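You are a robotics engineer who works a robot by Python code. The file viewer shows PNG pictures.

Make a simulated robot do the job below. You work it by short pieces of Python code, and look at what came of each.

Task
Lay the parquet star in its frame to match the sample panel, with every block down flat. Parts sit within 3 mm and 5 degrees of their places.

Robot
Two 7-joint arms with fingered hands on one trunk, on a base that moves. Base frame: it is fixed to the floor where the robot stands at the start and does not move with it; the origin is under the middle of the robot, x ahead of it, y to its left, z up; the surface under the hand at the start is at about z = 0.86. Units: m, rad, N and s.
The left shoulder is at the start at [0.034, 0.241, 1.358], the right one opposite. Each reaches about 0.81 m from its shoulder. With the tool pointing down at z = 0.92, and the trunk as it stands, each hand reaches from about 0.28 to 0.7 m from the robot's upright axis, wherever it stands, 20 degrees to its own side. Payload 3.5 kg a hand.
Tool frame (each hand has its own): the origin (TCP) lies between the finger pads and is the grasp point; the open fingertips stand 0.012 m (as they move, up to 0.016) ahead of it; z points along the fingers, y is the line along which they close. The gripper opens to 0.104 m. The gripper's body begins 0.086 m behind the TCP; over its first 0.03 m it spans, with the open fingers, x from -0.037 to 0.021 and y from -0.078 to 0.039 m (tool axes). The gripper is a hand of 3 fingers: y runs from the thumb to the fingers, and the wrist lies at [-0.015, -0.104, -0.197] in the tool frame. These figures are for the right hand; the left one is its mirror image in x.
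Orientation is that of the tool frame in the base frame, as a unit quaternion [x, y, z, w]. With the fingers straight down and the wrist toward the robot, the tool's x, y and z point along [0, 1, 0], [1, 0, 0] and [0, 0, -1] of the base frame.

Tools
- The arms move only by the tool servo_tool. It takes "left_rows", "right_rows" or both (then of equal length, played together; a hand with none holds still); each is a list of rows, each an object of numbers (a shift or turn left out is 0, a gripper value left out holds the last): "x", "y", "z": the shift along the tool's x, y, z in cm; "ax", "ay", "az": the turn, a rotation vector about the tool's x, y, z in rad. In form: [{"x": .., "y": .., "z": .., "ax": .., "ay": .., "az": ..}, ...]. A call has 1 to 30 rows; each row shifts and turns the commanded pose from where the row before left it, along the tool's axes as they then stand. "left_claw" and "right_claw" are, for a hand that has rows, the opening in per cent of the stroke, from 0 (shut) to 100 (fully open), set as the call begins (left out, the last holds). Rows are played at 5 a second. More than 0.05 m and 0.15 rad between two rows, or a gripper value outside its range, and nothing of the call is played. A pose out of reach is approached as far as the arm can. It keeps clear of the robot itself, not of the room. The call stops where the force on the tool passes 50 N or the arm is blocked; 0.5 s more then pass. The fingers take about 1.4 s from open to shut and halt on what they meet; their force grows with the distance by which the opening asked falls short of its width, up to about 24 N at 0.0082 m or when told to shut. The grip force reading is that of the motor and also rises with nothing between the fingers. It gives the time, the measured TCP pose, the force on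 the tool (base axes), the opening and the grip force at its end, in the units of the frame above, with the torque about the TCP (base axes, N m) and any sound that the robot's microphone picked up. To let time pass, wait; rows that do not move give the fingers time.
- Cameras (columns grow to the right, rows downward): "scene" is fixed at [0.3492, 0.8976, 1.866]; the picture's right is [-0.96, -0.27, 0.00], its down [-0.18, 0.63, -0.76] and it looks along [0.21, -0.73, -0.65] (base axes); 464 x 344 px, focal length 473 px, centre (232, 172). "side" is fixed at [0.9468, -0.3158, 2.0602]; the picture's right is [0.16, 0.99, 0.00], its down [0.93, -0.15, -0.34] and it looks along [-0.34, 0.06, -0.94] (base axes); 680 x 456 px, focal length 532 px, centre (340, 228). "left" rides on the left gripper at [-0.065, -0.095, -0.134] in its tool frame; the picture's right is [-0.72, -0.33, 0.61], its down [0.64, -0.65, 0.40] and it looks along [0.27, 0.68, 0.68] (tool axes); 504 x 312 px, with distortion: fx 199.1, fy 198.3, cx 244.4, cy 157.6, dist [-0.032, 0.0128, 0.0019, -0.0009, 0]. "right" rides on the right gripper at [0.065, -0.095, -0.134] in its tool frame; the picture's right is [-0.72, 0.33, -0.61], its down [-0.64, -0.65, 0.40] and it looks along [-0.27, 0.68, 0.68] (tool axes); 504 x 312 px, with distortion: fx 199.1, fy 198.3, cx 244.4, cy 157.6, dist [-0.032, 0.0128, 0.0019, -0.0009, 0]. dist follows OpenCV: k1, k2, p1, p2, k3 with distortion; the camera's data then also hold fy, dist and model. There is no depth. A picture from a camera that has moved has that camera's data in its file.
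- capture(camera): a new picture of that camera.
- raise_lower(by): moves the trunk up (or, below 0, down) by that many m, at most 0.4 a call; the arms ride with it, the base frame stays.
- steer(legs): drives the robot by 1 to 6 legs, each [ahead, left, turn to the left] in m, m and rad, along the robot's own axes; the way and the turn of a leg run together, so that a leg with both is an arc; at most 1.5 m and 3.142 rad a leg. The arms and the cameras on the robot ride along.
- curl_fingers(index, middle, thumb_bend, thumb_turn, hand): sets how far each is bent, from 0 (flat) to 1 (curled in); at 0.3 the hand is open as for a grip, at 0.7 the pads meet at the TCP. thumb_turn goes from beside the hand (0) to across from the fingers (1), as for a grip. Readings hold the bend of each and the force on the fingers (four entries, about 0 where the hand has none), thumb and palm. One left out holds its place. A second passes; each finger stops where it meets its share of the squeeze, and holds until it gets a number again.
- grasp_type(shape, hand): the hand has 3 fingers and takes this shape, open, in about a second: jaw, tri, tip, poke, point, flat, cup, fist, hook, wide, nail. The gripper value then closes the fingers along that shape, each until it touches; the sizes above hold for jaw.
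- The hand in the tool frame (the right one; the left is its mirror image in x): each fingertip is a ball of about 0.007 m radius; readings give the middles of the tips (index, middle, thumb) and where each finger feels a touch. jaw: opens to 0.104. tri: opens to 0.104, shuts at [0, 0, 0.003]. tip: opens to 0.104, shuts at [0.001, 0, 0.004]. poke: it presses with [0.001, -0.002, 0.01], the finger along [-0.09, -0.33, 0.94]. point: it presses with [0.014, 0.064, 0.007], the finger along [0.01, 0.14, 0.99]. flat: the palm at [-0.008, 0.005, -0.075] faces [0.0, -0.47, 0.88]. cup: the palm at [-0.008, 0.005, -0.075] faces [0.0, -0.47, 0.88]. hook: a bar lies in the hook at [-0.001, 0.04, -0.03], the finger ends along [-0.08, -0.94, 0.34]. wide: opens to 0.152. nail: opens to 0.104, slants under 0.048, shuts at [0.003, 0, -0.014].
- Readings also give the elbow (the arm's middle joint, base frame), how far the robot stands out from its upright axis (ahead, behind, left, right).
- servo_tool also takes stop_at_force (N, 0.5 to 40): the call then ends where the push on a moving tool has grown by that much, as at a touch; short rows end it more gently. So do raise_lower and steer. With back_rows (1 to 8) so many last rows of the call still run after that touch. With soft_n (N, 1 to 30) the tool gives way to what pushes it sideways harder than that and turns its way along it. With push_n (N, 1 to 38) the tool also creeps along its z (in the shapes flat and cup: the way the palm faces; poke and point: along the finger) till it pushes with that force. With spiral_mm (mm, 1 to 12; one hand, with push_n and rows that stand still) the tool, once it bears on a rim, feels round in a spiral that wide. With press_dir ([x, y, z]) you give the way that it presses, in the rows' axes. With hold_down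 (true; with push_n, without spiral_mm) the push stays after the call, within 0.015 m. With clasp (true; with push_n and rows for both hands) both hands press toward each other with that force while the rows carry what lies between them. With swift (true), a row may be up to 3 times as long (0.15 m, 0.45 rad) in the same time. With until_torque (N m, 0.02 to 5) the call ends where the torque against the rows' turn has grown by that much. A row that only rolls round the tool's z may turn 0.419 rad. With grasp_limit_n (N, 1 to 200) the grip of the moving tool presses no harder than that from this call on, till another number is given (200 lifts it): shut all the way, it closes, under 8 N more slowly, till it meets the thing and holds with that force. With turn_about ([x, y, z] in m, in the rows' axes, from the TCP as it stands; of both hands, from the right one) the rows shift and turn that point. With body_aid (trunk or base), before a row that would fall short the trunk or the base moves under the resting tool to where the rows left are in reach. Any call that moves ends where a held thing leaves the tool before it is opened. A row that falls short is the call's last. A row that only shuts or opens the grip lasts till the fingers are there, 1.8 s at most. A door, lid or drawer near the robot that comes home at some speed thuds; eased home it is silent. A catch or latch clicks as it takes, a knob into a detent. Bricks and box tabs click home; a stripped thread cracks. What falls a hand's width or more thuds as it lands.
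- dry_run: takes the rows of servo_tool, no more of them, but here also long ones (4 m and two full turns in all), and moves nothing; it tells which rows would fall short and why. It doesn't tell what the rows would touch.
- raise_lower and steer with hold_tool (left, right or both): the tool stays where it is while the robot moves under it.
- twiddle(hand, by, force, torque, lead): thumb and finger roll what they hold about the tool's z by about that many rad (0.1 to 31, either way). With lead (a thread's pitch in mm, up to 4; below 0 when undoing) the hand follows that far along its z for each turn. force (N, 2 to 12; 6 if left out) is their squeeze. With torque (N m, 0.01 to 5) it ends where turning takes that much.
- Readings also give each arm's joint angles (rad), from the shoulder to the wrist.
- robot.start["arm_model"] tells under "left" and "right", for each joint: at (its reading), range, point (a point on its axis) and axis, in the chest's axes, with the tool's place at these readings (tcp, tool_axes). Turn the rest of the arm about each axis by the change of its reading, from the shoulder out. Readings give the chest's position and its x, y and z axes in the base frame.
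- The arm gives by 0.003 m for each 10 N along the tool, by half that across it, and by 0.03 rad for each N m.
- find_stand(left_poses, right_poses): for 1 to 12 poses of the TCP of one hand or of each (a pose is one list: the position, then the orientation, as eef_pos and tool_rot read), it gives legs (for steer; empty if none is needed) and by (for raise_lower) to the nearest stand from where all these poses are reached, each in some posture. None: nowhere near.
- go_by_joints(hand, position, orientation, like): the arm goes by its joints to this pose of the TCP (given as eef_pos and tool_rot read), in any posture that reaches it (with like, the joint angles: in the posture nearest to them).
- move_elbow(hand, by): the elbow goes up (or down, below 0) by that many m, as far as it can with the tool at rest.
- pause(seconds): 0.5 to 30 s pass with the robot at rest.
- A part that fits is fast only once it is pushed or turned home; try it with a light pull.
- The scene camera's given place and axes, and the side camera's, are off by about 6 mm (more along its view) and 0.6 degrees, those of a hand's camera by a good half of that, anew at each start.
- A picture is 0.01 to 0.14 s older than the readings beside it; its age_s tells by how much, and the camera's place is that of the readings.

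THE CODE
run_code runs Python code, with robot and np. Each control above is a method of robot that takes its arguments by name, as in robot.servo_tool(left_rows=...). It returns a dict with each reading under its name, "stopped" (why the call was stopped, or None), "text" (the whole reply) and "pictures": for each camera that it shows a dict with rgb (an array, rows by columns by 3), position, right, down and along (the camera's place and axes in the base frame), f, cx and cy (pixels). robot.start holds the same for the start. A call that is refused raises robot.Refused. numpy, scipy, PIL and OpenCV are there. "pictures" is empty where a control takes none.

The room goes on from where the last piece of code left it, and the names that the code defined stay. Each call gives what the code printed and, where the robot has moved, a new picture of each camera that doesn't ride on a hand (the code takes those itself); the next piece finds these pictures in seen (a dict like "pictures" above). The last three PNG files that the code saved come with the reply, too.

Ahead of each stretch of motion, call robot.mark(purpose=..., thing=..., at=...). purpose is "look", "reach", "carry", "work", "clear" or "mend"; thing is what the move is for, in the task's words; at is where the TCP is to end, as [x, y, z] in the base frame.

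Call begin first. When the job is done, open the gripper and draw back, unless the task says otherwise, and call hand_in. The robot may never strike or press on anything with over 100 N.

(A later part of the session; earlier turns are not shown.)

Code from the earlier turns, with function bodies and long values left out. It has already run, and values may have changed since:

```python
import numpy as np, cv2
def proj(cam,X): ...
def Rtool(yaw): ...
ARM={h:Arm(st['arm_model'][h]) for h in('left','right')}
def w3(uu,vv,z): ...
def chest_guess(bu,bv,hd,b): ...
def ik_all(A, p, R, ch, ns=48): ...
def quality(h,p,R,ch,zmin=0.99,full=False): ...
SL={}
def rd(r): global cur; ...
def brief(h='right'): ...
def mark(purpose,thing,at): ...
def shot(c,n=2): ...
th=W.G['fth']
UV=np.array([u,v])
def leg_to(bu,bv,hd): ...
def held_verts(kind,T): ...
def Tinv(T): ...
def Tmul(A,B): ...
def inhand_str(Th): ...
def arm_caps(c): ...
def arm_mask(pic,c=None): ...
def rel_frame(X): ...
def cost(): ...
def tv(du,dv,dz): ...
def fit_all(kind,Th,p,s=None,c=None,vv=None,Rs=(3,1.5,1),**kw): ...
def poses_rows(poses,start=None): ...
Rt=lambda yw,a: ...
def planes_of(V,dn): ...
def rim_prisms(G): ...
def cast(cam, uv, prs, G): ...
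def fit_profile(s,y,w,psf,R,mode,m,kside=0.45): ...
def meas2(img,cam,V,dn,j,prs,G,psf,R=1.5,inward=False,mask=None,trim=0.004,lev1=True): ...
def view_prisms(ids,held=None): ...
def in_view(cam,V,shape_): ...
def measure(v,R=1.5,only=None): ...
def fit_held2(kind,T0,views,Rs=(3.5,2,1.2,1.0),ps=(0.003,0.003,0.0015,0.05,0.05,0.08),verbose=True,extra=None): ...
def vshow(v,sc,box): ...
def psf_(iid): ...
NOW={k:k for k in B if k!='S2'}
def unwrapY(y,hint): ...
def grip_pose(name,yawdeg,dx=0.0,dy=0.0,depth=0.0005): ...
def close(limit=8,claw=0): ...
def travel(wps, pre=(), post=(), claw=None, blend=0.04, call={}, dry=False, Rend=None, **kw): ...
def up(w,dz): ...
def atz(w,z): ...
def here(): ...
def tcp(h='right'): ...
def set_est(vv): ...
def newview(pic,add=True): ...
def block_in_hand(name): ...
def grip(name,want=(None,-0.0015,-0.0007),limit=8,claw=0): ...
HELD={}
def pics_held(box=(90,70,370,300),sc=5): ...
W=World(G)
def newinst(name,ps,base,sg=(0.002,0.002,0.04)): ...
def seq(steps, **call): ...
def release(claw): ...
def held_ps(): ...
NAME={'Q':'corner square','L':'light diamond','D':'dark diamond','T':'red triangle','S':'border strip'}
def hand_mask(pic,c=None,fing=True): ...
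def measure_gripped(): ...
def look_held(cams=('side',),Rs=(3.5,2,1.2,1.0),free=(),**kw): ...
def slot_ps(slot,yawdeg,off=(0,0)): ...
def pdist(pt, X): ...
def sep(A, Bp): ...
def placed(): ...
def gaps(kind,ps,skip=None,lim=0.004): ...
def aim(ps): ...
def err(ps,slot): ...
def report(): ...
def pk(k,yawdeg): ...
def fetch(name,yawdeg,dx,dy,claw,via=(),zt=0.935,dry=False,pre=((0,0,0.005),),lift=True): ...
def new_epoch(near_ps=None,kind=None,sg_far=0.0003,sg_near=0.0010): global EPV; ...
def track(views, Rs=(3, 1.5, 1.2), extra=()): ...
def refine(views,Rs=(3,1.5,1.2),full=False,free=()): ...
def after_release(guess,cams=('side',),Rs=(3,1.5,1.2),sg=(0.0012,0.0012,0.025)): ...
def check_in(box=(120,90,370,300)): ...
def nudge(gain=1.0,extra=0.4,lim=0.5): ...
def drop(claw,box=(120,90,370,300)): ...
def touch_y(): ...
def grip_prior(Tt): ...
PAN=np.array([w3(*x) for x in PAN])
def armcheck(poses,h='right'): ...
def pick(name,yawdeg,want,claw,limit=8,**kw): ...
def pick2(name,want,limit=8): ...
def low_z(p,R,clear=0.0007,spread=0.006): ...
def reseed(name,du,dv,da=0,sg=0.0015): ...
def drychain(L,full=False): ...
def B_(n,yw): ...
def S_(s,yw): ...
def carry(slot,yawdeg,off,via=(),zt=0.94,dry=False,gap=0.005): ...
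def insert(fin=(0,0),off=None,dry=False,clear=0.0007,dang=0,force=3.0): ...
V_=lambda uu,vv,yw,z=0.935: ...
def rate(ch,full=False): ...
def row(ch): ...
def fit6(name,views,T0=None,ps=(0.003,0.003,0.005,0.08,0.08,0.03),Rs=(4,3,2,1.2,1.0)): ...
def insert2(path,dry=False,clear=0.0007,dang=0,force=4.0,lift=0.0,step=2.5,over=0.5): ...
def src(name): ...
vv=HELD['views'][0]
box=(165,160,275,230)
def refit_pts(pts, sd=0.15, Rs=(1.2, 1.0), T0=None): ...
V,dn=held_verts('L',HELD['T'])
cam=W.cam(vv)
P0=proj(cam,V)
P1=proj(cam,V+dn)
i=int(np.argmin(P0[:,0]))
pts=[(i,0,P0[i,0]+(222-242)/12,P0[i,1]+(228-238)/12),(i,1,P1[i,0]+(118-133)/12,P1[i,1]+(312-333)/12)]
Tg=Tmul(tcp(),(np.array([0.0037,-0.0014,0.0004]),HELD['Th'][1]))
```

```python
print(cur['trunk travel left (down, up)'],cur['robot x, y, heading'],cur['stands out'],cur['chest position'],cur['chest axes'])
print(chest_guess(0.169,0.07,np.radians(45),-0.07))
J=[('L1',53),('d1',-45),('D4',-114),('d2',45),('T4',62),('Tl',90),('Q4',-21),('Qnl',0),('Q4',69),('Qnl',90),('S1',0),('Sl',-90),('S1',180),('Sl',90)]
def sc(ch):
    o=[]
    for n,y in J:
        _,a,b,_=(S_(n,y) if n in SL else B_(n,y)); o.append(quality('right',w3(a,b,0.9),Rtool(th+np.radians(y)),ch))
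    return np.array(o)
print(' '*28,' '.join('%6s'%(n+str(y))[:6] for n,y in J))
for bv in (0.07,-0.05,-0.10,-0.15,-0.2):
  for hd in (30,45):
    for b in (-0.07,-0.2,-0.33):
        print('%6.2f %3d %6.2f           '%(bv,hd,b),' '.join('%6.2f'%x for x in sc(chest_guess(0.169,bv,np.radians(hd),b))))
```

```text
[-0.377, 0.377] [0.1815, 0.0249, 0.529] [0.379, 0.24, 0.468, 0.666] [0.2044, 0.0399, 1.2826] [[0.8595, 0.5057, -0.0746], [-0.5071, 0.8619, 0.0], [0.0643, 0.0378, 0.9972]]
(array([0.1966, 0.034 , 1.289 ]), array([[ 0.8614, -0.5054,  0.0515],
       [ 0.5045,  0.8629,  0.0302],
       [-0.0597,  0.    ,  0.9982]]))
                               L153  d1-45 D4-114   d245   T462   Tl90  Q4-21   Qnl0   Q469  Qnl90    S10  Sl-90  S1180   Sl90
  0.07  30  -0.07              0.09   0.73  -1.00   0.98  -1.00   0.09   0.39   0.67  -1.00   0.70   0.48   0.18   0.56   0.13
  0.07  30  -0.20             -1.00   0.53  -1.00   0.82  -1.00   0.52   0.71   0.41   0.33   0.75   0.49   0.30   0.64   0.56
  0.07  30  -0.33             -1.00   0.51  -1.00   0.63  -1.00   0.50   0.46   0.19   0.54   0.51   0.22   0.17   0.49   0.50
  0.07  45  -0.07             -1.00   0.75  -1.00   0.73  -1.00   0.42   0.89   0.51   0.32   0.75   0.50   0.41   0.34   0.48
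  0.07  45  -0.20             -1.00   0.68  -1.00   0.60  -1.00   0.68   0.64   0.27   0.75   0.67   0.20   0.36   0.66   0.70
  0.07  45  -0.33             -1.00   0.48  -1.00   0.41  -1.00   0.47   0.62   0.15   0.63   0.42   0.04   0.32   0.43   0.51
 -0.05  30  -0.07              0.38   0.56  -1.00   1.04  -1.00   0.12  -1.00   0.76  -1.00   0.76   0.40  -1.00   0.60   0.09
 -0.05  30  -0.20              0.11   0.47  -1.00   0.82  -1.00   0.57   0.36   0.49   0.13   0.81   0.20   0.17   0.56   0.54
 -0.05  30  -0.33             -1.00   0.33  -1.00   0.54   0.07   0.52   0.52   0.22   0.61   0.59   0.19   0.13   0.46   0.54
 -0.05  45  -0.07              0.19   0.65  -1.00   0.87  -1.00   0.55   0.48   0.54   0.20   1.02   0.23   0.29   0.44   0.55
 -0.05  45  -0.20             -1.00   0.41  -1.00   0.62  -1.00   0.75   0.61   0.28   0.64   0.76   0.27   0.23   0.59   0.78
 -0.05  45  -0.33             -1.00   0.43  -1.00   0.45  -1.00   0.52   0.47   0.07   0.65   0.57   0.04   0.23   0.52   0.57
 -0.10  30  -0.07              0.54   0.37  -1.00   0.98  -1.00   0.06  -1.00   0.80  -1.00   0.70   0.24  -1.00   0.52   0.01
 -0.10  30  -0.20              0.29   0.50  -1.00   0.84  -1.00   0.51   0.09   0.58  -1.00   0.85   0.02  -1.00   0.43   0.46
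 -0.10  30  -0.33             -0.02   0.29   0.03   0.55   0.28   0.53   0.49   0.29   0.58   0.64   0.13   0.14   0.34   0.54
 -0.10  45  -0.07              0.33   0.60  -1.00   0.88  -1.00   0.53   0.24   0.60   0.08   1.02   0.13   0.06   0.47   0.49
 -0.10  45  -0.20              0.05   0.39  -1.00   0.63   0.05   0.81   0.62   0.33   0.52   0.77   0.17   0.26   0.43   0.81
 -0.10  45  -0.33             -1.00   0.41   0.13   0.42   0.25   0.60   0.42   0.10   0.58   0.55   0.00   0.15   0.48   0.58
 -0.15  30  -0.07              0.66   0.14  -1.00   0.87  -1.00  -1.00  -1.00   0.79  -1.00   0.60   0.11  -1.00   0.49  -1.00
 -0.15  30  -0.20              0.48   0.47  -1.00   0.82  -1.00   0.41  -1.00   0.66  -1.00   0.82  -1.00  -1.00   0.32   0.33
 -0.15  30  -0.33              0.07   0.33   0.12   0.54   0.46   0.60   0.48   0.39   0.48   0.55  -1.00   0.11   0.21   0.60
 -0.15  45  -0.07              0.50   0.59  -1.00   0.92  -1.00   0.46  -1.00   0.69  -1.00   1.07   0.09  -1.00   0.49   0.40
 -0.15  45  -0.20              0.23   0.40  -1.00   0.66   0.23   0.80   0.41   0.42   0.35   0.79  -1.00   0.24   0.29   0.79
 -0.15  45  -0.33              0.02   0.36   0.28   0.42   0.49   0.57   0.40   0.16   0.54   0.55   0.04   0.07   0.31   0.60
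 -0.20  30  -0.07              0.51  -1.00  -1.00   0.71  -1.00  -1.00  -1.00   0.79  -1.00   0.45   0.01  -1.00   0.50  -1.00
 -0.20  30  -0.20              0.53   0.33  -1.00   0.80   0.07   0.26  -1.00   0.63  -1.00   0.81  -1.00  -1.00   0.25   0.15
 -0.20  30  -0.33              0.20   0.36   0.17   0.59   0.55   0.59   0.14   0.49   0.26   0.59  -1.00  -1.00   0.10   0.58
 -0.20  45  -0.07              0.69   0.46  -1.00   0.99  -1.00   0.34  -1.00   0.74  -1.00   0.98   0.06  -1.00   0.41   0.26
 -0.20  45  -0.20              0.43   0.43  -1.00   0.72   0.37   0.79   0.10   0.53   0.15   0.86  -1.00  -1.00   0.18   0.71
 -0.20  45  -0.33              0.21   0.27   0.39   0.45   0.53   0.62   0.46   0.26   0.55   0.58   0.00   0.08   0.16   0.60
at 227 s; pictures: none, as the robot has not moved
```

```python
J=[('L1',53),('d1',-45),('D4',-114),('d2',45),('T4',62),('Tl',90),('Q4',69),('Qnl',90),('S1',0),('Sl',-90)]
print(' '*18,' '.join('%6s'%(n+str(y))[:6] for n,y in J))
for bv in (-0.09,-0.11,-0.13):
  for hd in (45,52,60):
    for b in (-0.07,-0.14,-0.2,-0.33,-0.38):
        print('%6.2f %3d %6.2f '%(bv,hd,b),' '.join('%6.2f'%x for x in sc(chest_guess(0.169,bv,np.radians(hd),b))))
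print(UV@np.array(cur['left_eef_pos'])[:2],cur['left_eef_pos'][2],UV@np.array(cur['left_elbow'])[:2],cur['left_elbow'][2])
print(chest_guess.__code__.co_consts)
```

```text
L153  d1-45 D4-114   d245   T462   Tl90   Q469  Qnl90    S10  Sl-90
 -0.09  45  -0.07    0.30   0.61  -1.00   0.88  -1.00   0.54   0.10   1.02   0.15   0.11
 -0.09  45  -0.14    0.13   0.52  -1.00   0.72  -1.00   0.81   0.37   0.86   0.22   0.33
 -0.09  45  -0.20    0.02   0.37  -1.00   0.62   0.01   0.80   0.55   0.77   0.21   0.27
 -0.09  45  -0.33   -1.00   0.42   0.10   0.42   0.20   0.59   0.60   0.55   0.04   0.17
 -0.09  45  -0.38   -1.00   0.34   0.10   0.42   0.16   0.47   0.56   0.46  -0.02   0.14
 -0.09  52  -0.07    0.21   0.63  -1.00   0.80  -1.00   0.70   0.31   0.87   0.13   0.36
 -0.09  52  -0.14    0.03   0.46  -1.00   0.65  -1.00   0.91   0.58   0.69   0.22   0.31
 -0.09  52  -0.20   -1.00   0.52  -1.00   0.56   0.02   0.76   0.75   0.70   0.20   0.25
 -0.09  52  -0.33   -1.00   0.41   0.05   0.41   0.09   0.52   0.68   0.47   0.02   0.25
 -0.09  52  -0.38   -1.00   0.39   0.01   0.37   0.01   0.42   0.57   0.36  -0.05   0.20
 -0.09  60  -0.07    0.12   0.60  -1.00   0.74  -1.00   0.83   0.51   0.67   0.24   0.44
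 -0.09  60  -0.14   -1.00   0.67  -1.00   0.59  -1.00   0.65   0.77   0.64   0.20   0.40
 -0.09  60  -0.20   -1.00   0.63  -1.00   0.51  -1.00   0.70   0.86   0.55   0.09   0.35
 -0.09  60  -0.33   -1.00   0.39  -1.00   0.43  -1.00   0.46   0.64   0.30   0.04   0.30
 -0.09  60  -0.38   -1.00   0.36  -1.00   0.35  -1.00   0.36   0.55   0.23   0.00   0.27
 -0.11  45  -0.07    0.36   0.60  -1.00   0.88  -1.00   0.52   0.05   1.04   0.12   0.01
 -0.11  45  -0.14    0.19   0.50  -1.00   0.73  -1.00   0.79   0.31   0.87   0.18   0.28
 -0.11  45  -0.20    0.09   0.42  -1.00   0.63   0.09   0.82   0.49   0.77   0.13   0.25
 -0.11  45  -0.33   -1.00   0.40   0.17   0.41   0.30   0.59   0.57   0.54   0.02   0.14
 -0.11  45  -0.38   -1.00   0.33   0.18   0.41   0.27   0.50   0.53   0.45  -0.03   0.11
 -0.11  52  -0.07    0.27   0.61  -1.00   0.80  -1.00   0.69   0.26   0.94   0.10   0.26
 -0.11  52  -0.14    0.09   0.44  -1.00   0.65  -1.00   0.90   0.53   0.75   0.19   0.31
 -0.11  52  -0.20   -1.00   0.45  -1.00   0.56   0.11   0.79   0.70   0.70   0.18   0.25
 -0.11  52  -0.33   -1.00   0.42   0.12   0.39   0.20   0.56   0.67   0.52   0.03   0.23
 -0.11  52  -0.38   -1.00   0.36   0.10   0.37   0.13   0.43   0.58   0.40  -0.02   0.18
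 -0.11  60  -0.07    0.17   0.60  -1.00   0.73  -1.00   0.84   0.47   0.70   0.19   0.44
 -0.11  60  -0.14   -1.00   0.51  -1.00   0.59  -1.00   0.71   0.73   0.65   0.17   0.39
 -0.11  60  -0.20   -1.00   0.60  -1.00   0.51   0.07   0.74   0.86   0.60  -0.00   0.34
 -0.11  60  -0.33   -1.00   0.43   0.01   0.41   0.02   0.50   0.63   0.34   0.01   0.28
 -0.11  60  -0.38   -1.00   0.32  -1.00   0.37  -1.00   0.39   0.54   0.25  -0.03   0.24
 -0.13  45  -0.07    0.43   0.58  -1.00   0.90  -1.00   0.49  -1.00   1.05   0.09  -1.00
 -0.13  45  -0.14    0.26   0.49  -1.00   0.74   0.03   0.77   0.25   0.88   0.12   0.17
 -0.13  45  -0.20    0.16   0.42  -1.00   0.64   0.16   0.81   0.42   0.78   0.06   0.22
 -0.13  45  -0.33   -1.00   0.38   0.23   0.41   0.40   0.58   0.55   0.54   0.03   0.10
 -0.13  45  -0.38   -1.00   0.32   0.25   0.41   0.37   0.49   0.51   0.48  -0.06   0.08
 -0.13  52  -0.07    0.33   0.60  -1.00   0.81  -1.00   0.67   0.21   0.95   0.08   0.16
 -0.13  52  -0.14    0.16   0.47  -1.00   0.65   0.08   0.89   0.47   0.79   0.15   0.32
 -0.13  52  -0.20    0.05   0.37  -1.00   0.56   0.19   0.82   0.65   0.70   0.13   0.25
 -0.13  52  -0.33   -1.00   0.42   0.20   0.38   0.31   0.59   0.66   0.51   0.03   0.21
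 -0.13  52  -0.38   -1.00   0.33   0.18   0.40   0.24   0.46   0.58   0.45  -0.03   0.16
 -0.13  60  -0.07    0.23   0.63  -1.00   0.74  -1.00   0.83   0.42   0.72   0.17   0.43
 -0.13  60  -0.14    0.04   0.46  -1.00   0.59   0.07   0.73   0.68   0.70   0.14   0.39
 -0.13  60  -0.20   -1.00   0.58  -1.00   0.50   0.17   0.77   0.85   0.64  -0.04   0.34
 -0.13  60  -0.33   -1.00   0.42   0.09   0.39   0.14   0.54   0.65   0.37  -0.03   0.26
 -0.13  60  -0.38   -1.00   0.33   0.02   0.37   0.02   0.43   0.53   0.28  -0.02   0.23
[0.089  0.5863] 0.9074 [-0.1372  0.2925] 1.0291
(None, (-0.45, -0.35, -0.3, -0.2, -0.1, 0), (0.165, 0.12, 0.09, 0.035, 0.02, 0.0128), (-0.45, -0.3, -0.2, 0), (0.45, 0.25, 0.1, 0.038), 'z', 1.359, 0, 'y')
at 227 s; pictures: none, as the robot has not moved
```

```python
print(type(PAN), np.shape(PAN)); 
Pn=np.array(PAN); print((Pn[:,:2]@UV.T).min(0),(Pn[:,:2]@UV.T).max(0),Pn[:,2].min(),Pn[:,2].max())
def segd(X,a,b):
    d=b-a; t=np.clip((X-a)@d/max(d@d,1e-12),0,1); return np.linalg.norm(X-(a+t[:,None]*d),axis=1).min()
c0=arm_caps(cur); print(len(c0),c0[0])
def swivel(p,R,ch):
    A=ARM['right']; o=ik_all(A,p,R,ch)
    if o is None: print('  no'); return
    Q,E,w,d=o; mg=np.minimum(Q-A.rg[:,0],A.rg[:,1]-Q).min(1); Eb=E@ch[1].T+ch[0]; wb=ch[1]@w+ch[0]; Sb=ch[1]@A.pt[1]+ch[0]
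    for i in np.where((mg>0)&(Q[:,5]<0))[0]:
        print('   elbow',np.r_[UV@Eb[i,:2],Eb[i,2]].round(2),'mg %.2f'%mg[i],'panel fore %.3f upper %.3f'%(segd(Pn,Eb[i],wb)-0.052,segd(Pn,Sb,Eb[i])-0.062),Q[i].round(2))
chB=chest_guess(0.169,-0.125,np.radians(47),-0.33)
for n,y in [('T4',62),('T4',-118),('D4',-114),('Tl',-90)]:
    _,a,b,_=(S_(n,y) if n in SL else B_(n,y)); print(n,y); swivel(w3(a,b,0.885),Rtool(th+np.radians(y)),chB)
```

```text
.14] mg 0.00 panel fore 0.156 upper 0.151 [-0.62  2.46 -0.83  0.86  2.86 -1.44  1.93]
   elbow [ 0.71 -0.21  1.15] mg 0.13 panel fore 0.146 upper 0.139 [-0.58  2.43 -0.74  0.86  2.73 -1.46  1.98]
   elbow [ 0.71 -0.22  1.15] mg 0.18 panel fore 0.135 upper 0.127 [-0.53  2.39 -0.65  0.86  2.61 -1.49  2.03]
   elbow [ 0.7  -0.24  1.15] mg 0.22 panel fore 0.124 upper 0.115 [-0.49  2.34 -0.56  0.86  2.49 -1.52  2.08]
   elbow [ 0.7  -0.25  1.15] mg 0.27 panel fore 0.112 upper 0.102 [-0.45  2.3  -0.47  0.86  2.37 -1.56  2.12]
   elbow [ 0.7  -0.26  1.14] mg 0.32 panel fore 0.100 upper 0.090 [-0.42  2.25 -0.38  0.86  2.25 -1.6   2.16]
   elbow [ 0.7  -0.27  1.14] mg 0.36 panel fore 0.089 upper 0.079 [-0.39  2.2  -0.28  0.86  2.14 -1.64  2.2 ]
   elbow [ 0.7  -0.28  1.13] mg 0.31 panel fore 0.078 upper 0.068 [-0.37  2.15 -0.18  0.86  2.02 -1.69  2.22]
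   elbow [ 0.7  -0.29  1.13] mg 0.26 panel fore 0.068 upper 0.058 [-0.36  2.1  -0.07  0.86  1.91 -1.75  2.25]
   elbow [ 0.7  -0.3   1.12] mg 0.21 panel fore 0.060 upper 0.050 [-0.35  2.04  0.05  0.86  1.79 -1.8   2.26]
   elbow [ 0.7  -0.31  1.11] mg 0.15 panel fore 0.055 upper 0.045 [-0.37  1.99  0.18  0.86  1.68 -1.86  2.27]
   elbow [ 0.7  -0.32  1.1 ] mg 0.09 panel fore 0.049 upper 0.039 [-0.4   1.94  0.34  0.86  1.56 -1.91  2.27]
   elbow [ 0.7  -0.32  1.09] mg 0.04 panel fore 0.046 upper 0.036 [-0.47  1.89  0.52  0.86  1.44 -1.97  2.27]
D4 -114
   elbow [ 0.68 -0.36  1.04] mg 0.00 panel fore 0.007 upper 0.008 [ 2.11  1.5  -1.57  0.76  0.77 -2.01  1.86]
   elbow [ 0.72 -0.28  0.97] mg 0.02 panel fore 0.066 upper 0.090 [ 1.33  1.05  0.57  0.76 -0.83 -1.99  1.29]
   elbow [ 0.72 -0.27  0.98] mg 0.05 panel fore 0.072 upper 0.099 [ 1.38  1.01  0.65  0.76 -0.96 -1.95  1.26]
   elbow [ 0.72 -0.26  0.98] mg 0.10 panel fore 0.078 upper 0.107 [ 1.43  0.97  0.73  0.76 -1.09 -1.91  1.23]
   elbow [ 0.73 -0.26  0.98] mg 0.14 panel fore 0.084 upper 0.115 [ 1.49  0.94  0.8   0.76 -1.22 -1.86  1.21]
   elbow [ 0.73 -0.25  0.99] mg 0.19 panel fore 0.089 upper 0.123 [ 1.55  0.91  0.88  0.76 -1.35 -1.81  1.19]
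   elbow [ 0.73 -0.24  1.  ] mg 0.24 panel fore 0.094 upper 0.129 [ 1.61  0.88  0.96  0.76 -1.47 -1.77  1.19]
   elbow [ 0.73 -0.23  1.  ] mg 0.29 panel fore 0.098 upper 0.135 [ 1.67  0.86  1.03  0.76 -1.59 -1.72  1.18]
   elbow [ 0.73 -0.23  1.01] mg 0.34 panel fore 0.101 upper 0.140 [ 1.73  0.83  1.11  0.76 -1.71 -1.67  1.19]
   elbow [ 0.73 -0.22  1.02] mg 0.39 panel fore 0.104 upper 0.144 [ 1.79  0.81  1.19  0.76 -1.83 -1.62  1.2 ]
   elbow [ 0.73 -0.22  1.03] mg 0.44 panel fore 0.107 upper 0.147 [ 1.85  0.8   1.26  0.76 -1.95 -1.57  1.21]
   elbow [ 0.73 -0.21  1.04] mg 0.48 panel fore 0.109 upper 0.148 [ 1.92  0.79  1.34  0.76 -2.07 -1.52  1.24]
   elbow [ 0.73 -0.21  1.05] mg 0.53 panel fore 0.110 upper 0.148 [ 1.98  0.78  1.42  0.76 -2.2  -1.48  1.26]
   elbow [ 0.73 -0.21  1.06] mg 0.54 panel fore 0.111 upper 0.146 [ 2.05  0.77  1.49  0.76 -2.32 -1.44  1.29]
   elbow [ 0.73 -0.21  1.07] mg 0.42 panel fore 0.111 upper 0.143 [ 2.11  0.77  1.57  0.76 -2.45 -1.41  1.33]
   elbow [ 0.73 -0.22  1.08] mg 0.29 panel fore 0.110 upper 0.140 [ 2.18  0.77  1.65  0.76 -2.57 -1.38  1.37]
   elbow [ 0.73 -0.22  1.09] mg 0.16 panel fore 0.109 upper 0.135 [ 2.24  0.78  1.73  0.76 -2.7  -1.35  1.42]
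   elbow [ 0.72 -0.23  1.1 ] mg 0.03 panel fore 0.107 upper 0.128 [ 2.31  0.79  1.8   0.76 -2.84 -1.33  1.47]
   elbow [ 0.71 -0.26  1.13] mg 0.08 panel fore 0.083 upper 0.086 [ 2.62  0.88  2.19  0.76  2.78 -1.34  1.72]
   elbow [ 0.7  -0.27  1.13] mg 0.21 panel fore 0.075 upper 0.076 [ 2.68  0.91  2.26  0.76  2.65 -1.36  1.77]
   elbow [ 0.7  -0.28  1.13] mg 0.23 panel fore 0.067 upper 0.067 [ 2.73  0.94  2.34  0.76  2.52 -1.39  1.81]
   elbow [ 0.7  -0.29  1.13] mg 0.15 panel fore 0.059 upper 0.057 [ 2.79  0.97  2.42  0.76  2.39 -1.42  1.85]
   elbow [ 0.69 -0.3   1.13] mg 0.07 panel fore 0.050 upper 0.047 [ 2.84  1.01  2.49  0.76  2.27 -1.46  1.88]
   elbow [ 0.68 -0.36  1.05] mg 0.04 panel fore 0.005 upper 0.003 [ 2.65  1.48 -2.23  0.76  0.91 -1.97  1.89]
   elbow [ 0.68 -0.36  1.04] mg 0.00 panel fore 0.007 upper 0.008 [-1.04  1.65  1.58  0.76  0.77 -2.01  1.86]
   elbow [ 0.73 -0.21  1.06] mg 0.06 panel fore 0.111 upper 0.146 [-1.09  2.37 -1.65  0.76 -2.32 -1.44  1.29]
   elbow [ 0.73 -0.21  1.07] mg 0.12 panel fore 0.111 upper 0.143 [-1.03  2.37 -1.57  0.76 -2.45 -1.41  1.33]
   elbow [ 0.73 -0.22  1.08] mg 0.19 panel fore 0.110 upper 0.140 [-0.96  2.37 -1.49  0.76 -2.57 -1.38  1.37]
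   elbow [ 0.73 -0.22  1.09] mg 0.16 panel fore 0.109 upper 0.135 [-0.9   2.36 -1.42  0.76 -2.7  -1.35  1.42]
   elbow [ 0.72 -0.23  1.1 ] mg 0.03 panel fore 0.107 upper 0.128 [-0.84  2.36 -1.34  0.76 -2.84 -1.33  1.47]
   elbow [ 0.71 -0.26  1.13] mg 0.08 panel fore 0.083 upper 0.086 [-0.52  2.26 -0.96  0.76  2.78 -1.34  1.72]
   elbow [ 0.7  -0.27  1.13] mg 0.21 panel fore 0.075 upper 0.076 [-0.47  2.23 -0.88  0.76  2.65 -1.36  1.77]
   elbow [ 0.7  -0.28  1.13] mg 0.34 panel fore 0.067 upper 0.067 [-0.41  2.2  -0.8   0.76  2.52 -1.39  1.81]
   elbow [ 0.7  -0.29  1.13] mg 0.40 panel fore 0.059 upper 0.057 [-0.35  2.17 -0.73  0.76  2.39 -1.42  1.85]
   elbow [ 0.69 -0.3   1.13] mg 0.43 panel fore 0.050 upper 0.047 [-0.3   2.13 -0.65  0.76  2.27 -1.46  1.88]
   elbow [ 0.69 -0.31  1.13] mg 0.47 panel fore 0.042 upper 0.038 [-0.25  2.09 -0.57  0.76  2.14 -1.5   1.91]
   elbow [ 0.69 -0.32  1.12] mg 0.47 panel fore 0.034 upper 0.029 [-0.2   2.05 -0.49  0.76  2.02 -1.54  1.94]
   elbow [ 0.69 -0.33  1.12] mg 0.42 panel fore 0.027 upper 0.020 [-0.15  2.01 -0.41  0.76  1.9  -1.59  1.96]
   elbow [ 0.68 -0.34  1.11] mg 0.37 panel fore 0.020 upper 0.013 [-0.11  1.97 -0.32  0.76  1.78 -1.64  1.97]
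   elbow [ 0.68 -0.35  1.1 ] mg 0.32 panel fore 0.015 upper 0.007 [-0.08  1.92 -0.23  0.76  1.66 -1.69  1.98]
   elbow [ 0.68 -0.35  1.1 ] mg 0.27 panel fore 0.010 upper 0.002 [-0.05  1.88 -0.14  0.76  1.54 -1.74  1.98]
   elbow [ 0.68 -0.36  1.09] mg 0.22 panel fore 0.007 upper -0.001 [-0.04  1.83 -0.03  0.76  1.42 -1.79  1.98]
   elbow [ 0.68 -0.36  1.08] mg 0.17 panel fore 0.005 upper -0.002 [-0.04  1.79  0.1   0.76  1.29 -1.84  1.96]
   elbow [ 0.68 -0.36  1.07] mg 0.12 panel fore 0.004 upper -0.001 [-0.09  1.74  0.27  0.76  1.17 -1.88  1.95]
   elbow [ 0.68 -0.36  1.06] mg 0.08 panel fore 0.004 upper 0.000 [-0.21  1.7   0.51  0.76  1.04 -1.93  1.92]
   elbow [ 0.68 -0.36  1.05] mg 0.04 panel fore 0.005 upper 0.003 [-0.49  1.66  0.91  0.76  0.91 -1.97  1.89]
Tl -90
   elbow [0.6  0.03 0.92] mg 0.02 panel fore 0.391 upper 0.271 [ 1.44 -0.18  0.74  1.56 -1.73 -1.99  1.  ]
   elbow [0.59 0.05 0.94] mg 0.11 panel fore 0.393 upper 0.271 [ 1.51 -0.24  0.85  1.56 -1.81 -1.9   1.02]
   elbow [0.58 0.06 0.96] mg 0.11 panel fore 0.393 upper 0.271 [ 1.58 -0.29  0.97  1.56 -1.9  -1.81  1.05]
   elbow [0.57 0.07 0.98] mg 0.06 panel fore 0.394 upper 0.271 [ 1.66 -0.34  1.09  1.56 -1.98 -1.72  1.08]
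   elbow [0.57 0.07 1.  ] mg 0.02 panel fore 0.394 upper 0.271 [ 1.75 -0.38  1.21  1.56 -2.06 -1.63  1.13]
   elbow [0.55 0.06 1.12] mg 0.01 panel fore 0.393 upper 0.271 [ 2.22 -0.39  1.88  1.56 -2.56 -1.28  1.45]
   elbow [0.56 0.06 1.14] mg 0.05 panel fore 0.391 upper 0.271 [ 2.31 -0.35  2.01  1.56 -2.67 -1.23  1.53]
   elbow [0.56 0.04 1.16] mg 0.07 panel fore 0.387 upper 0.271 [ 2.39 -0.31  2.13  1.56 -2.8  -1.19  1.63]
   elbow [ 0.71 -0.23  1.13] mg 0.04 panel fore 0.126 upper 0.116 [ 2.55  0.94 -2.4   1.56  1.76 -1.96  2.79]
   elbow [ 0.67 -0.19  1.2 ] mg 0.04 panel fore 0.187 upper 0.171 [-0.36  2.52  0.19  1.56  2.09 -1.61  2.65]
   elbow [ 0.69 -0.2   1.19] mg 0.13 panel fore 0.167 upper 0.155 [-0.39  2.44  0.31  1.56  2.   -1.69  2.7 ]
   elbow [ 0.7  -0.21  1.17] mg 0.21 panel fore 0.149 upper 0.139 [-0.44  2.35  0.43  1.56  1.92 -1.78  2.73]
   elbow [ 0.7  -0.23  1.15] mg 0.14 panel fore 0.135 upper 0.125 [-0.5   2.28  0.58  1.56  1.84 -1.87  2.76]
   elbow [ 0.71 -0.23  1.13] mg 0.04 panel fore 0.126 upper 0.116 [-0.59  2.21  0.74  1.56  1.76 -1.96  2.79]
at 227 s; pictures: none, as the robot has not moved
```

```python
def swivel(p,R,ch,step=2,fam=lambda q:True):
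    A=ARM['right']; o=ik_all(A,p,R,ch)
    if o is None: print('  no'); return
    Q,E,w,d=o; mg=np.minimum(Q-A.rg[:,0],A.rg[:,1]-Q).min(1); Eb=E@ch[1].T+ch[0]; wb=ch[1]@w+ch[0]; Sb=ch[1]@A.pt[1]+ch[0]
    for i in [i for i in np.where((mg>0.08)&(Q[:,5]<0))[0] if fam(Q[i])][::step]:
        print('  ',np.r_[UV@Eb[i,:2],Eb[i,2]].round(2),'mg %.2f'%mg[i],'pan %.3f'%min(segd(Pn,Eb[i],wb)-0.052,segd(Pn,Sb,Eb[i])-0.062),Q[i].round(1).tolist())
print(ARM['right'].rg.round(2).tolist())
for n,y,b in [('T4',62,-0.33),('T4',-118,-0.33),('d2',-135,-0.33),('d2',-135,-0.2),('Tl',-90,-0.2)]:
    _,a,c,_=(S_(n,y) if n in SL else B_(n,y)); print(n,y,b); swivel(w3(a,c,0.885),Rtool(th+np.radians(y)),chest_guess(0.169,-0.125,np.radians(47),b),3)
```

```text
[[-1.15, 2.97], [-0.4, 2.57], [-2.57, 2.57], [0.03, 2.51], [-2.86, 2.86], [-2.01, 2.01], [-3.0, 3.0]]
T4 62 -0.33
   [ 0.63 -0.42  1.02] mg 0.09 pan -0.048 [-1.1, 1.4, 1.7, 0.9, 1.9, -1.5, -1.1]
   [ 0.65 -0.41  0.99] mg 0.31 pan -0.047 [-0.2, 1.4, 1.2, 0.9, 1.6, -1.7, -1.0]
   [ 0.66 -0.38  0.96] mg 0.14 pan -0.039 [0.4, 1.3, 1.0, 0.9, 1.2, -1.9, -1.1]
   [ 0.73 -0.25  1.07] mg 0.14 pan 0.045 [2.1, 0.9, 1.5, 0.9, -1.2, -1.9, -2.0]
   [ 0.71 -0.26  1.11] mg 0.32 pan 0.043 [2.4, 0.9, 1.6, 0.9, -1.6, -1.7, -2.0]
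   [ 0.7  -0.28  1.14] mg 0.30 pan 0.034 [2.7, 0.9, 1.8, 0.9, -1.9, -1.5, -2.0]
   [ 0.63 -0.42  1.03] mg 0.54 pan -0.050 [1.8, 1.8, -1.3, 0.9, 2.0, -1.5, -1.1]
   [ 0.64 -0.41  1.  ] mg 0.28 pan -0.049 [2.7, 1.8, -1.8, 0.9, 1.7, -1.6, -1.0]
   [ 0.72 -0.25  1.1 ] mg 0.26 pan 0.045 [-0.8, 2.3, -1.6, 0.9, -1.4, -1.7, -2.0]
   [ 0.7  -0.27  1.13] mg 0.31 pan 0.038 [-0.6, 2.3, -1.4, 0.9, -1.8, -1.6, -2.0]
   [ 0.69 -0.3   1.15] mg 0.35 pan 0.022 [-0.3, 2.2, -1.3, 0.9, -2.2, -1.4, -1.9]
   [ 0.67 -0.34  1.16] mg 0.33 pan -0.003 [-0.0, 2.1, -1.1, 0.9, -2.5, -1.3, -1.8]
   [ 0.63 -0.42  1.09] mg 0.34 pan -0.047 [1.0, 1.9, -0.9, 0.9, 2.5, -1.3, -1.3]
   [ 0.63 -0.42  1.05] mg 0.60 pan -0.051 [1.5, 1.8, -1.1, 0.9, 2.1, -1.4, -1.1]
T4 -118 -0.33
   [ 0.73 -0.16  0.99] mg 0.12 pan 0.181 [1.7, 0.6, 1.0, 0.9, -1.6, -1.9, 1.3]
   [ 0.73 -0.14  1.02] mg 0.29 pan 0.190 [1.8, 0.6, 1.2, 0.9, -2.0, -1.7, 1.4]
   [ 0.73 -0.14  1.06] mg 0.43 pan 0.193 [2.0, 0.5, 1.5, 0.9, -2.3, -1.6, 1.5]
   [ 0.72 -0.15  1.1 ] mg 0.19 pan 0.190 [2.2, 0.5, 1.8, 0.9, -2.7, -1.5, 1.6]
   [ 0.71 -0.22  1.15] mg 0.18 pan 0.127 [-0.5, 2.4, -0.7, 0.9, 2.6, -1.5, 2.0]
   [ 0.7  -0.26  1.14] mg 0.32 pan 0.090 [-0.4, 2.2, -0.4, 0.9, 2.3, -1.6, 2.2]
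   [ 0.7  -0.29  1.13] mg 0.26 pan 0.058 [-0.4, 2.1, -0.1, 0.9, 1.9, -1.7, 2.2]
   [ 0.7  -0.32  1.1 ] mg 0.09 pan 0.039 [-0.4, 1.9, 0.3, 0.9, 1.6, -1.9, 2.3]
d2 -135 -0.33
   [0.62 0.04 1.06] mg 0.13 pan 0.271 [2.0, -0.2, 1.5, 1.4, -2.3, -1.9, 1.9]
   [0.62 0.03 1.12] mg 0.26 pan 0.271 [2.2, -0.1, 1.9, 1.4, -2.5, -1.7, 2.1]
d2 -135 -0.2
   [ 0.61 -0.05  1.12] mg 0.13 pan 0.253 [1.5, 0.0, 1.6, 0.9, -2.0, -1.9, 2.3]
   [ 0.62 -0.06  1.15] mg 0.27 pan 0.251 [1.7, 0.0, 2.0, 0.9, -2.3, -1.7, 2.4]
   [ 0.63 -0.07  1.18] mg 0.19 pan 0.243 [1.8, 0.1, 2.3, 0.9, -2.7, -1.6, 2.5]
Tl -90 -0.2
   [ 0.56 -0.04  1.02] mg 0.12 pan 0.265 [1.1, -0.1, 0.8, 1.1, -1.4, -1.9, 1.5]
   [ 0.55 -0.02  1.06] mg 0.19 pan 0.271 [1.3, -0.2, 1.2, 1.1, -1.8, -1.7, 1.5]
   [ 0.55 -0.    1.11] mg 0.15 pan 0.272 [1.5, -0.3, 1.5, 1.1, -2.1, -1.5, 1.6]
   [ 0.56 -0.    1.16] mg 0.18 pan 0.271 [1.7, -0.2, 1.9, 1.1, -2.4, -1.3, 1.7]
   [ 0.68 -0.19  1.2 ] mg 0.12 pan 0.168 [1.9, 0.7, -2.4, 1.1, 1.8, -1.6, 2.7]
   [ 0.68 -0.21  1.16] mg 0.15 pan 0.138 [1.7, 0.8, -2.0, 1.1, 1.5, -1.9, 2.7]
at 227 s; pictures: none, as the robot has not moved
```

```python
for (a,b,y) in [(0.60,0.03,50),(0.58,0.05,53),(0.56,0.06,53),(0.54,0.075,53),(0.62,0.0,50)]:
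    print(a,b,y,[round(float(quality('right',w3(a,b,0.95),Rtool(th+np.radians(y)),chest_guess(0.169,bv,np.radians(hd),-0.07))),2) for bv,hd in[(0.07,45),(0,46.7),(-0.07,48.4),(-0.135,50)]])
print(leg_to(0.169,-0.135,np.radians(50)))
x,y_,h=cur['robot x, y, heading']; print(UV@np.array([x,y_]),np.degrees(h-th))
r=travel([atz(here(),0.95),V_(0.60,0.03,50,0.95)],pre=[(0,0,0.005)],dry=True)
```

```text
0.6 0.03 50 [-1.0, 0.01, 0.11, 0.24]
0.58 0.05 53 [-1.0, -1.0, 0.11, 0.25]
0.56 0.06 53 [-1.0, -1.0, 0.09, 0.25]
0.54 0.075 53 [-1.0, -1.0, 0.09, 0.26]
0.62 0.0 50 [0.03, 0.04, 0.1, 0.21]
[-0.15132286845541562, -0.1383565292723512, 0.08810085374460863]
[0.1693 0.07  ] 44.9521929089346
NOT MOVED: 10 right hand would fall short: row 9, 10 (row 9: joint 4 at its end (1 is at the shoulder); short by 0.021 m and 0.0 rad; the last pose is in reach with the trunk moved by 0.05 m; with body_aid the robot looks for a place from which the rows are in reach) elbow min z 1.052 panel 0.113 ik err 0.0234 elbow end [ 0.4  -0.28  1.07]
at 227 s; pictures: scene, side
```

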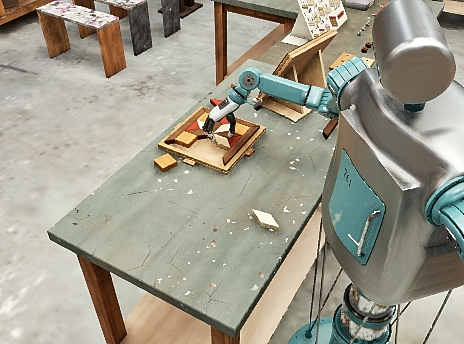

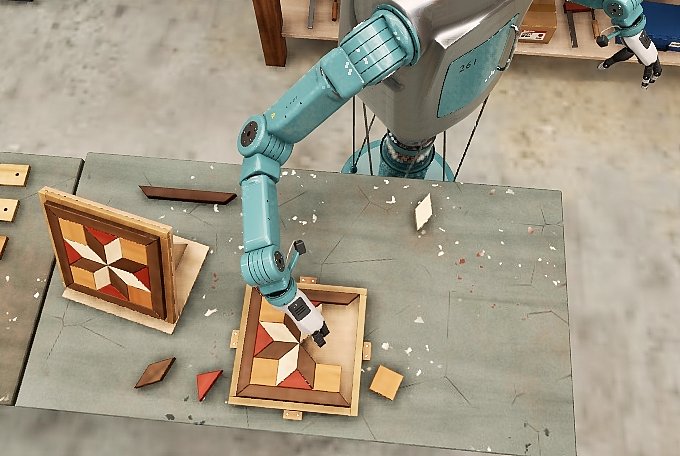

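```python
for (a,b,y,z) in [(0.70,0.03,50,0.935),(0.68,0.05,52,0.93),(0.66,0.07,53,0.925),(0.64,0.09,53,0.92)]:
    print(a,b,y,[round(float(quality('right',w3(a,b,z),Rtool(th+np.radians(y)),chest_guess(0.169,bv,np.radians(hd),-0.07))),2) for bv,hd in[(0.07,45),(0,46.7),(-0.07,48.4),(-0.135,50)]])
swivel(w3(0.68,0.05,0.93),Rtool(th+np.radians(52)),chest_guess(0.169,-0.135,np.radians(50),-0.07),2,lambda q:q[2]>0 and q[1]<1.5)
r=travel([atz(here(),0.935),V_(0.68,0.05,52,0.93)],pre=[(0,0,0.005)],dry=True)
```

```text
0.7 0.03 50 [0.33, 0.35, 0.43, 0.54]
0.68 0.05 52 [0.29, 0.33, 0.42, 0.54]
0.66 0.07 53 [0.25, 0.3, 0.41, 0.55]
0.64 0.09 53 [0.21, 0.29, 0.41, 0.57]
   [ 0.48 -0.24  1.  ] mg 0.52 pan 0.202 [0.2, 0.2, 0.0, 2.0, 0.2, -1.5, 0.0]
   [ 0.44 -0.2   1.  ] mg 0.42 pan 0.251 [0.2, 0.0, 0.2, 2.0, 0.1, -1.5, -0.2]
   [ 0.4  -0.16  1.  ] mg 0.21 pan 0.287 [0.3, -0.2, 0.3, 2.0, -0.0, -1.5, -0.4]
NOT MOVED: 9 every row is in reach elbow min z 1.040 panel 0.117 ik err 0.0001 elbow end [ 0.44 -0.23  1.04]
at 227 s; pictures: scene, side
```

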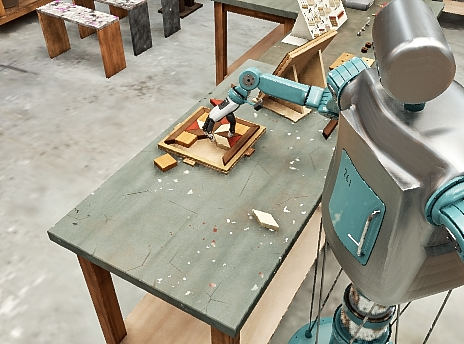

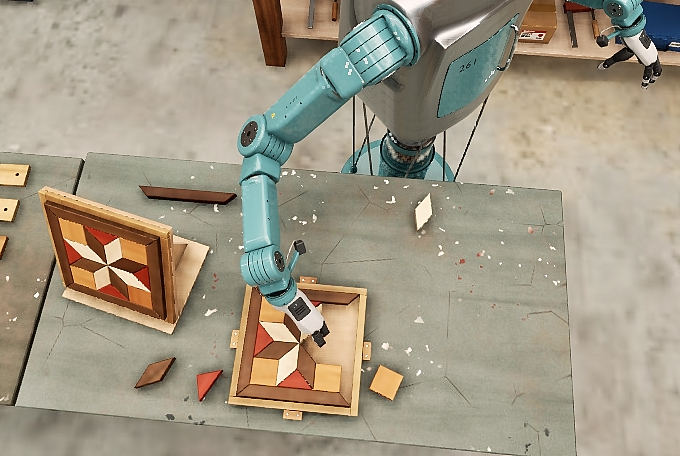

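```python
g=grip_pose('L1',53.1,-0.003,0.001) if False else None
mark('reach',NAME['L'],w3(0.504,0.091,0.88))
r=travel([atz(here(),0.935),V_(0.665,0.06,52,0.93)],pre=[(0,0,0.005)],claw=53)
if r is not None:
    r=rd(robot.steer(legs=[leg_to(0.169,-0.135,np.radians(50))],hold_tool='right')); brief(); print(r['text'][:400])
    x,y_,h=cur['robot x, y, heading']; print(UV@np.array([x,y_]),np.degrees(h-th))
```

```text
t=229.2 stop=None uv=[0.6645 0.059 ] z=0.9325 yaw=51.67 tilt=[0.56 0.1 ] F=[-0.3, 0.0, 1.1] gap=0.0543 gf=0.0 elbow=[ 0.437 -0.228  1.036] q=[-0.31  0.52  0.38  2.32  0.68 -1.35  0.  ]
   rows 9 miss mm [-0.77 -0.85  2.5 ] yaw deg -0.33
t=233.9 stop=None uv=[0.6648 0.0614] z=0.9317 yaw=52.28 tilt=[0.05 0.1 ] F=[-0.3, 1.1, 0.1] gap=0.0543 gf=0.1 elbow=[ 0.509 -0.258  1.005] q=[ 0.23  0.35 -0.13  2.05  0.27 -1.5   0.24]
time: 233.9
left_eef_pos: [0.1381, 0.3518, 0.9085]
left_tool_rot: [0.273, 0.962, 0.001, 0.002]
left_contact_force: [-0.4, -0.3, 0.4]
left_torque: [0.01, -0.01, 0.0]
left_finger_gap: 0.1037
left_grasp_force: 0.1
left_shape: jaw
left_bend: [0.3, 0.3, 0.3, 0.97]
left_finger forces: [0.1, 0.0, 0.1, 0.0, 0.1, 0.0]
left_fingertips: [[-0.0063, 0.058, 0.0029], [0.0113, 0.0588, 0.004], [-0.0002, -0.0588, 0
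[ 0.1699 -0.1366] 49.93692572657276
at 234 s; pictures: scene, side
```

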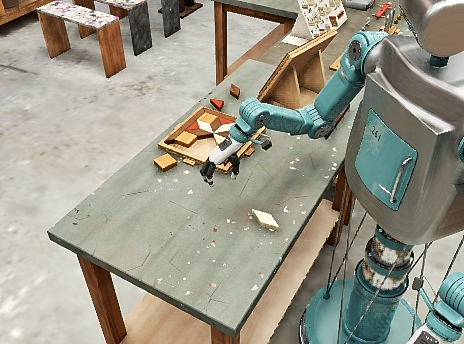

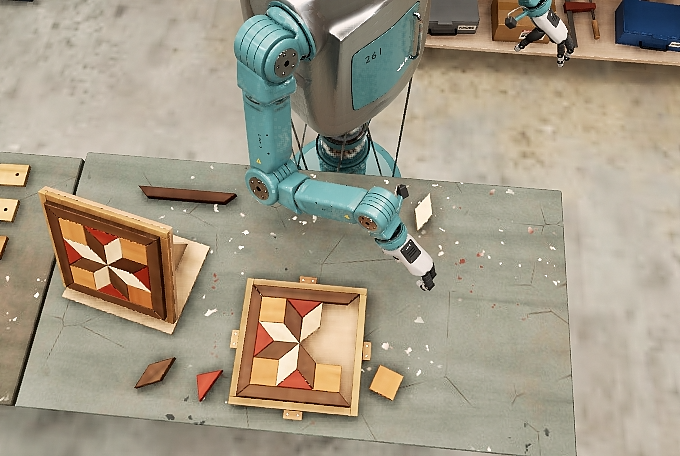

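```python
new_epoch(W.I[NOW['L2']]['ps'],'L')
vs=[newview(shot('side')) for _ in range(3)]
track(vs); report()
vshow(vs[0],7,(225,268,380,425)).save('b.png')
vv=newview(shot('right')); refine([vv],full=False); vshow(vv,3,(0,0,504,312)).save('a.png')
fetch('L1',53.1,-0.003,0.001,53,dry=True,pre=(),lift=False)
```

```text
views [('side', 192, 0.14, ''), ('side', 192, 0.14, ''), ('side', 192, 0.14, '')]
   S2 Sr [-0.61 -1.41 -0.06] {'Qnr': 0.8, 'd5': 1.5, 'Tr': 0.8, 'd6': 2.4, 'Qfr': 1.4, 'Sf': 2.2}
   S4 Sn [-1.21  1.03 -0.31] {'Qnr': 1.0, 'Tn': 1.4, 'd3': 1.5}
   Q2 Qnr [-0.85 -0.86  0.46] {'Sr': 0.8, 'Sn': 1.0, 'd4': 1.9, 'd5': 0.8, 'Tr': 1.2, 'Tn': 1.7}
   D2 d4 [2.49 0.73 0.32] {'Qnr': 1.9, 'd5': -0.8, 'd6': -0.6, 'd7': -0.9, 'd0': 1.0, 'Tn': 1.6, 'd3': -1.3}
   L4 d5 [-0.63 -0.61  0.3 ] {'Sr': 1.5, 'Qnr': 0.8, 'd4': -0.8, 'Tr': 0.7, 'd6': 0.3, 'd7': 0.4, 'd0': 2.9, 'd3': 0.9}
   T3 Tr [-0.9  -1.01  0.31] {'Sr': 0.8, 'Qnr': 1.2, 'd5': 0.7, 'd6': 0.7, 'Qfr': 0.6}
   D3 d6 [-0.61  0.56 -1.24] {'Sr': 2.4, 'd4': -0.6, 'd5': 0.3, 'Tr': 0.7, 'Qfr': -0.3, 'd7': -1.9, 'd0': 1.4, 'd3': 2.4}
   Q3 Qfr [-1.41 -0.6  -0.24] {'Sr': 1.4, 'Tr': 0.6, 'd6': -0.3, 'd7': 0.4, 'Tf': 2.9, 'Sf': 1.7}
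   L3 d7 [-1.53 -0.68 -0.25] {'d4': -0.9, 'd5': 0.4, 'd6': -1.9, 'Qfr': 0.4, 'd0': 0.4, 'Tf': 1.3, 'Sf': 2.2, 'd3': 0.5}
   D1 d0 [-3.46 -0.43 -2.65] {'d4': 1.0, 'd5': 2.9, 'd6': 1.4, 'd7': 0.4, 'Qfl': 0.2, 'Tf': -1.1, 'd3': 0.3}
   Q1 Qfl [-0.69 -0.54  0.07] {'d0': 0.2, 'Tf': 0.0, 'Sf': 1.0}
   T2 Tf [-2.02  0.96 -0.57] {'Qfr': 2.9, 'd7': 1.3, 'd0': -1.1, 'Qfl': 0.0, 'Sf': 2.1}
   S3 Sf [-0.24  0.23 -0.01] {'Sr': 2.2, 'Qfr': 1.7, 'd7': 2.2, 'Qfl': 1.0, 'Tf': 2.1}
   T1 Tn [-0.51 -0.76 -0.26] {'Sn': 1.4, 'Qnr': 1.7, 'd4': 1.6, 'd3': 1.2}
   L2 d3 [-0.76  0.44 -1.45] {'Sn': 1.5, 'd4': -1.3, 'd5': 0.9, 'd6': 2.4, 'd7': 0.5, 'd0': 0.3, 'Tn': 1.2}
   views [('right', 35, 0.21, [0.4, 0.6, 0.8, -0.0, 0.1, -3.4])]
NOT MOVED: 8 every row is in reach elbow min z 0.981 panel 0.180 ik err 0.0001 elbow end [ 0.42 -0.26  0.98]
at 234 s; pictures: scene, side, b.png, a.png
```

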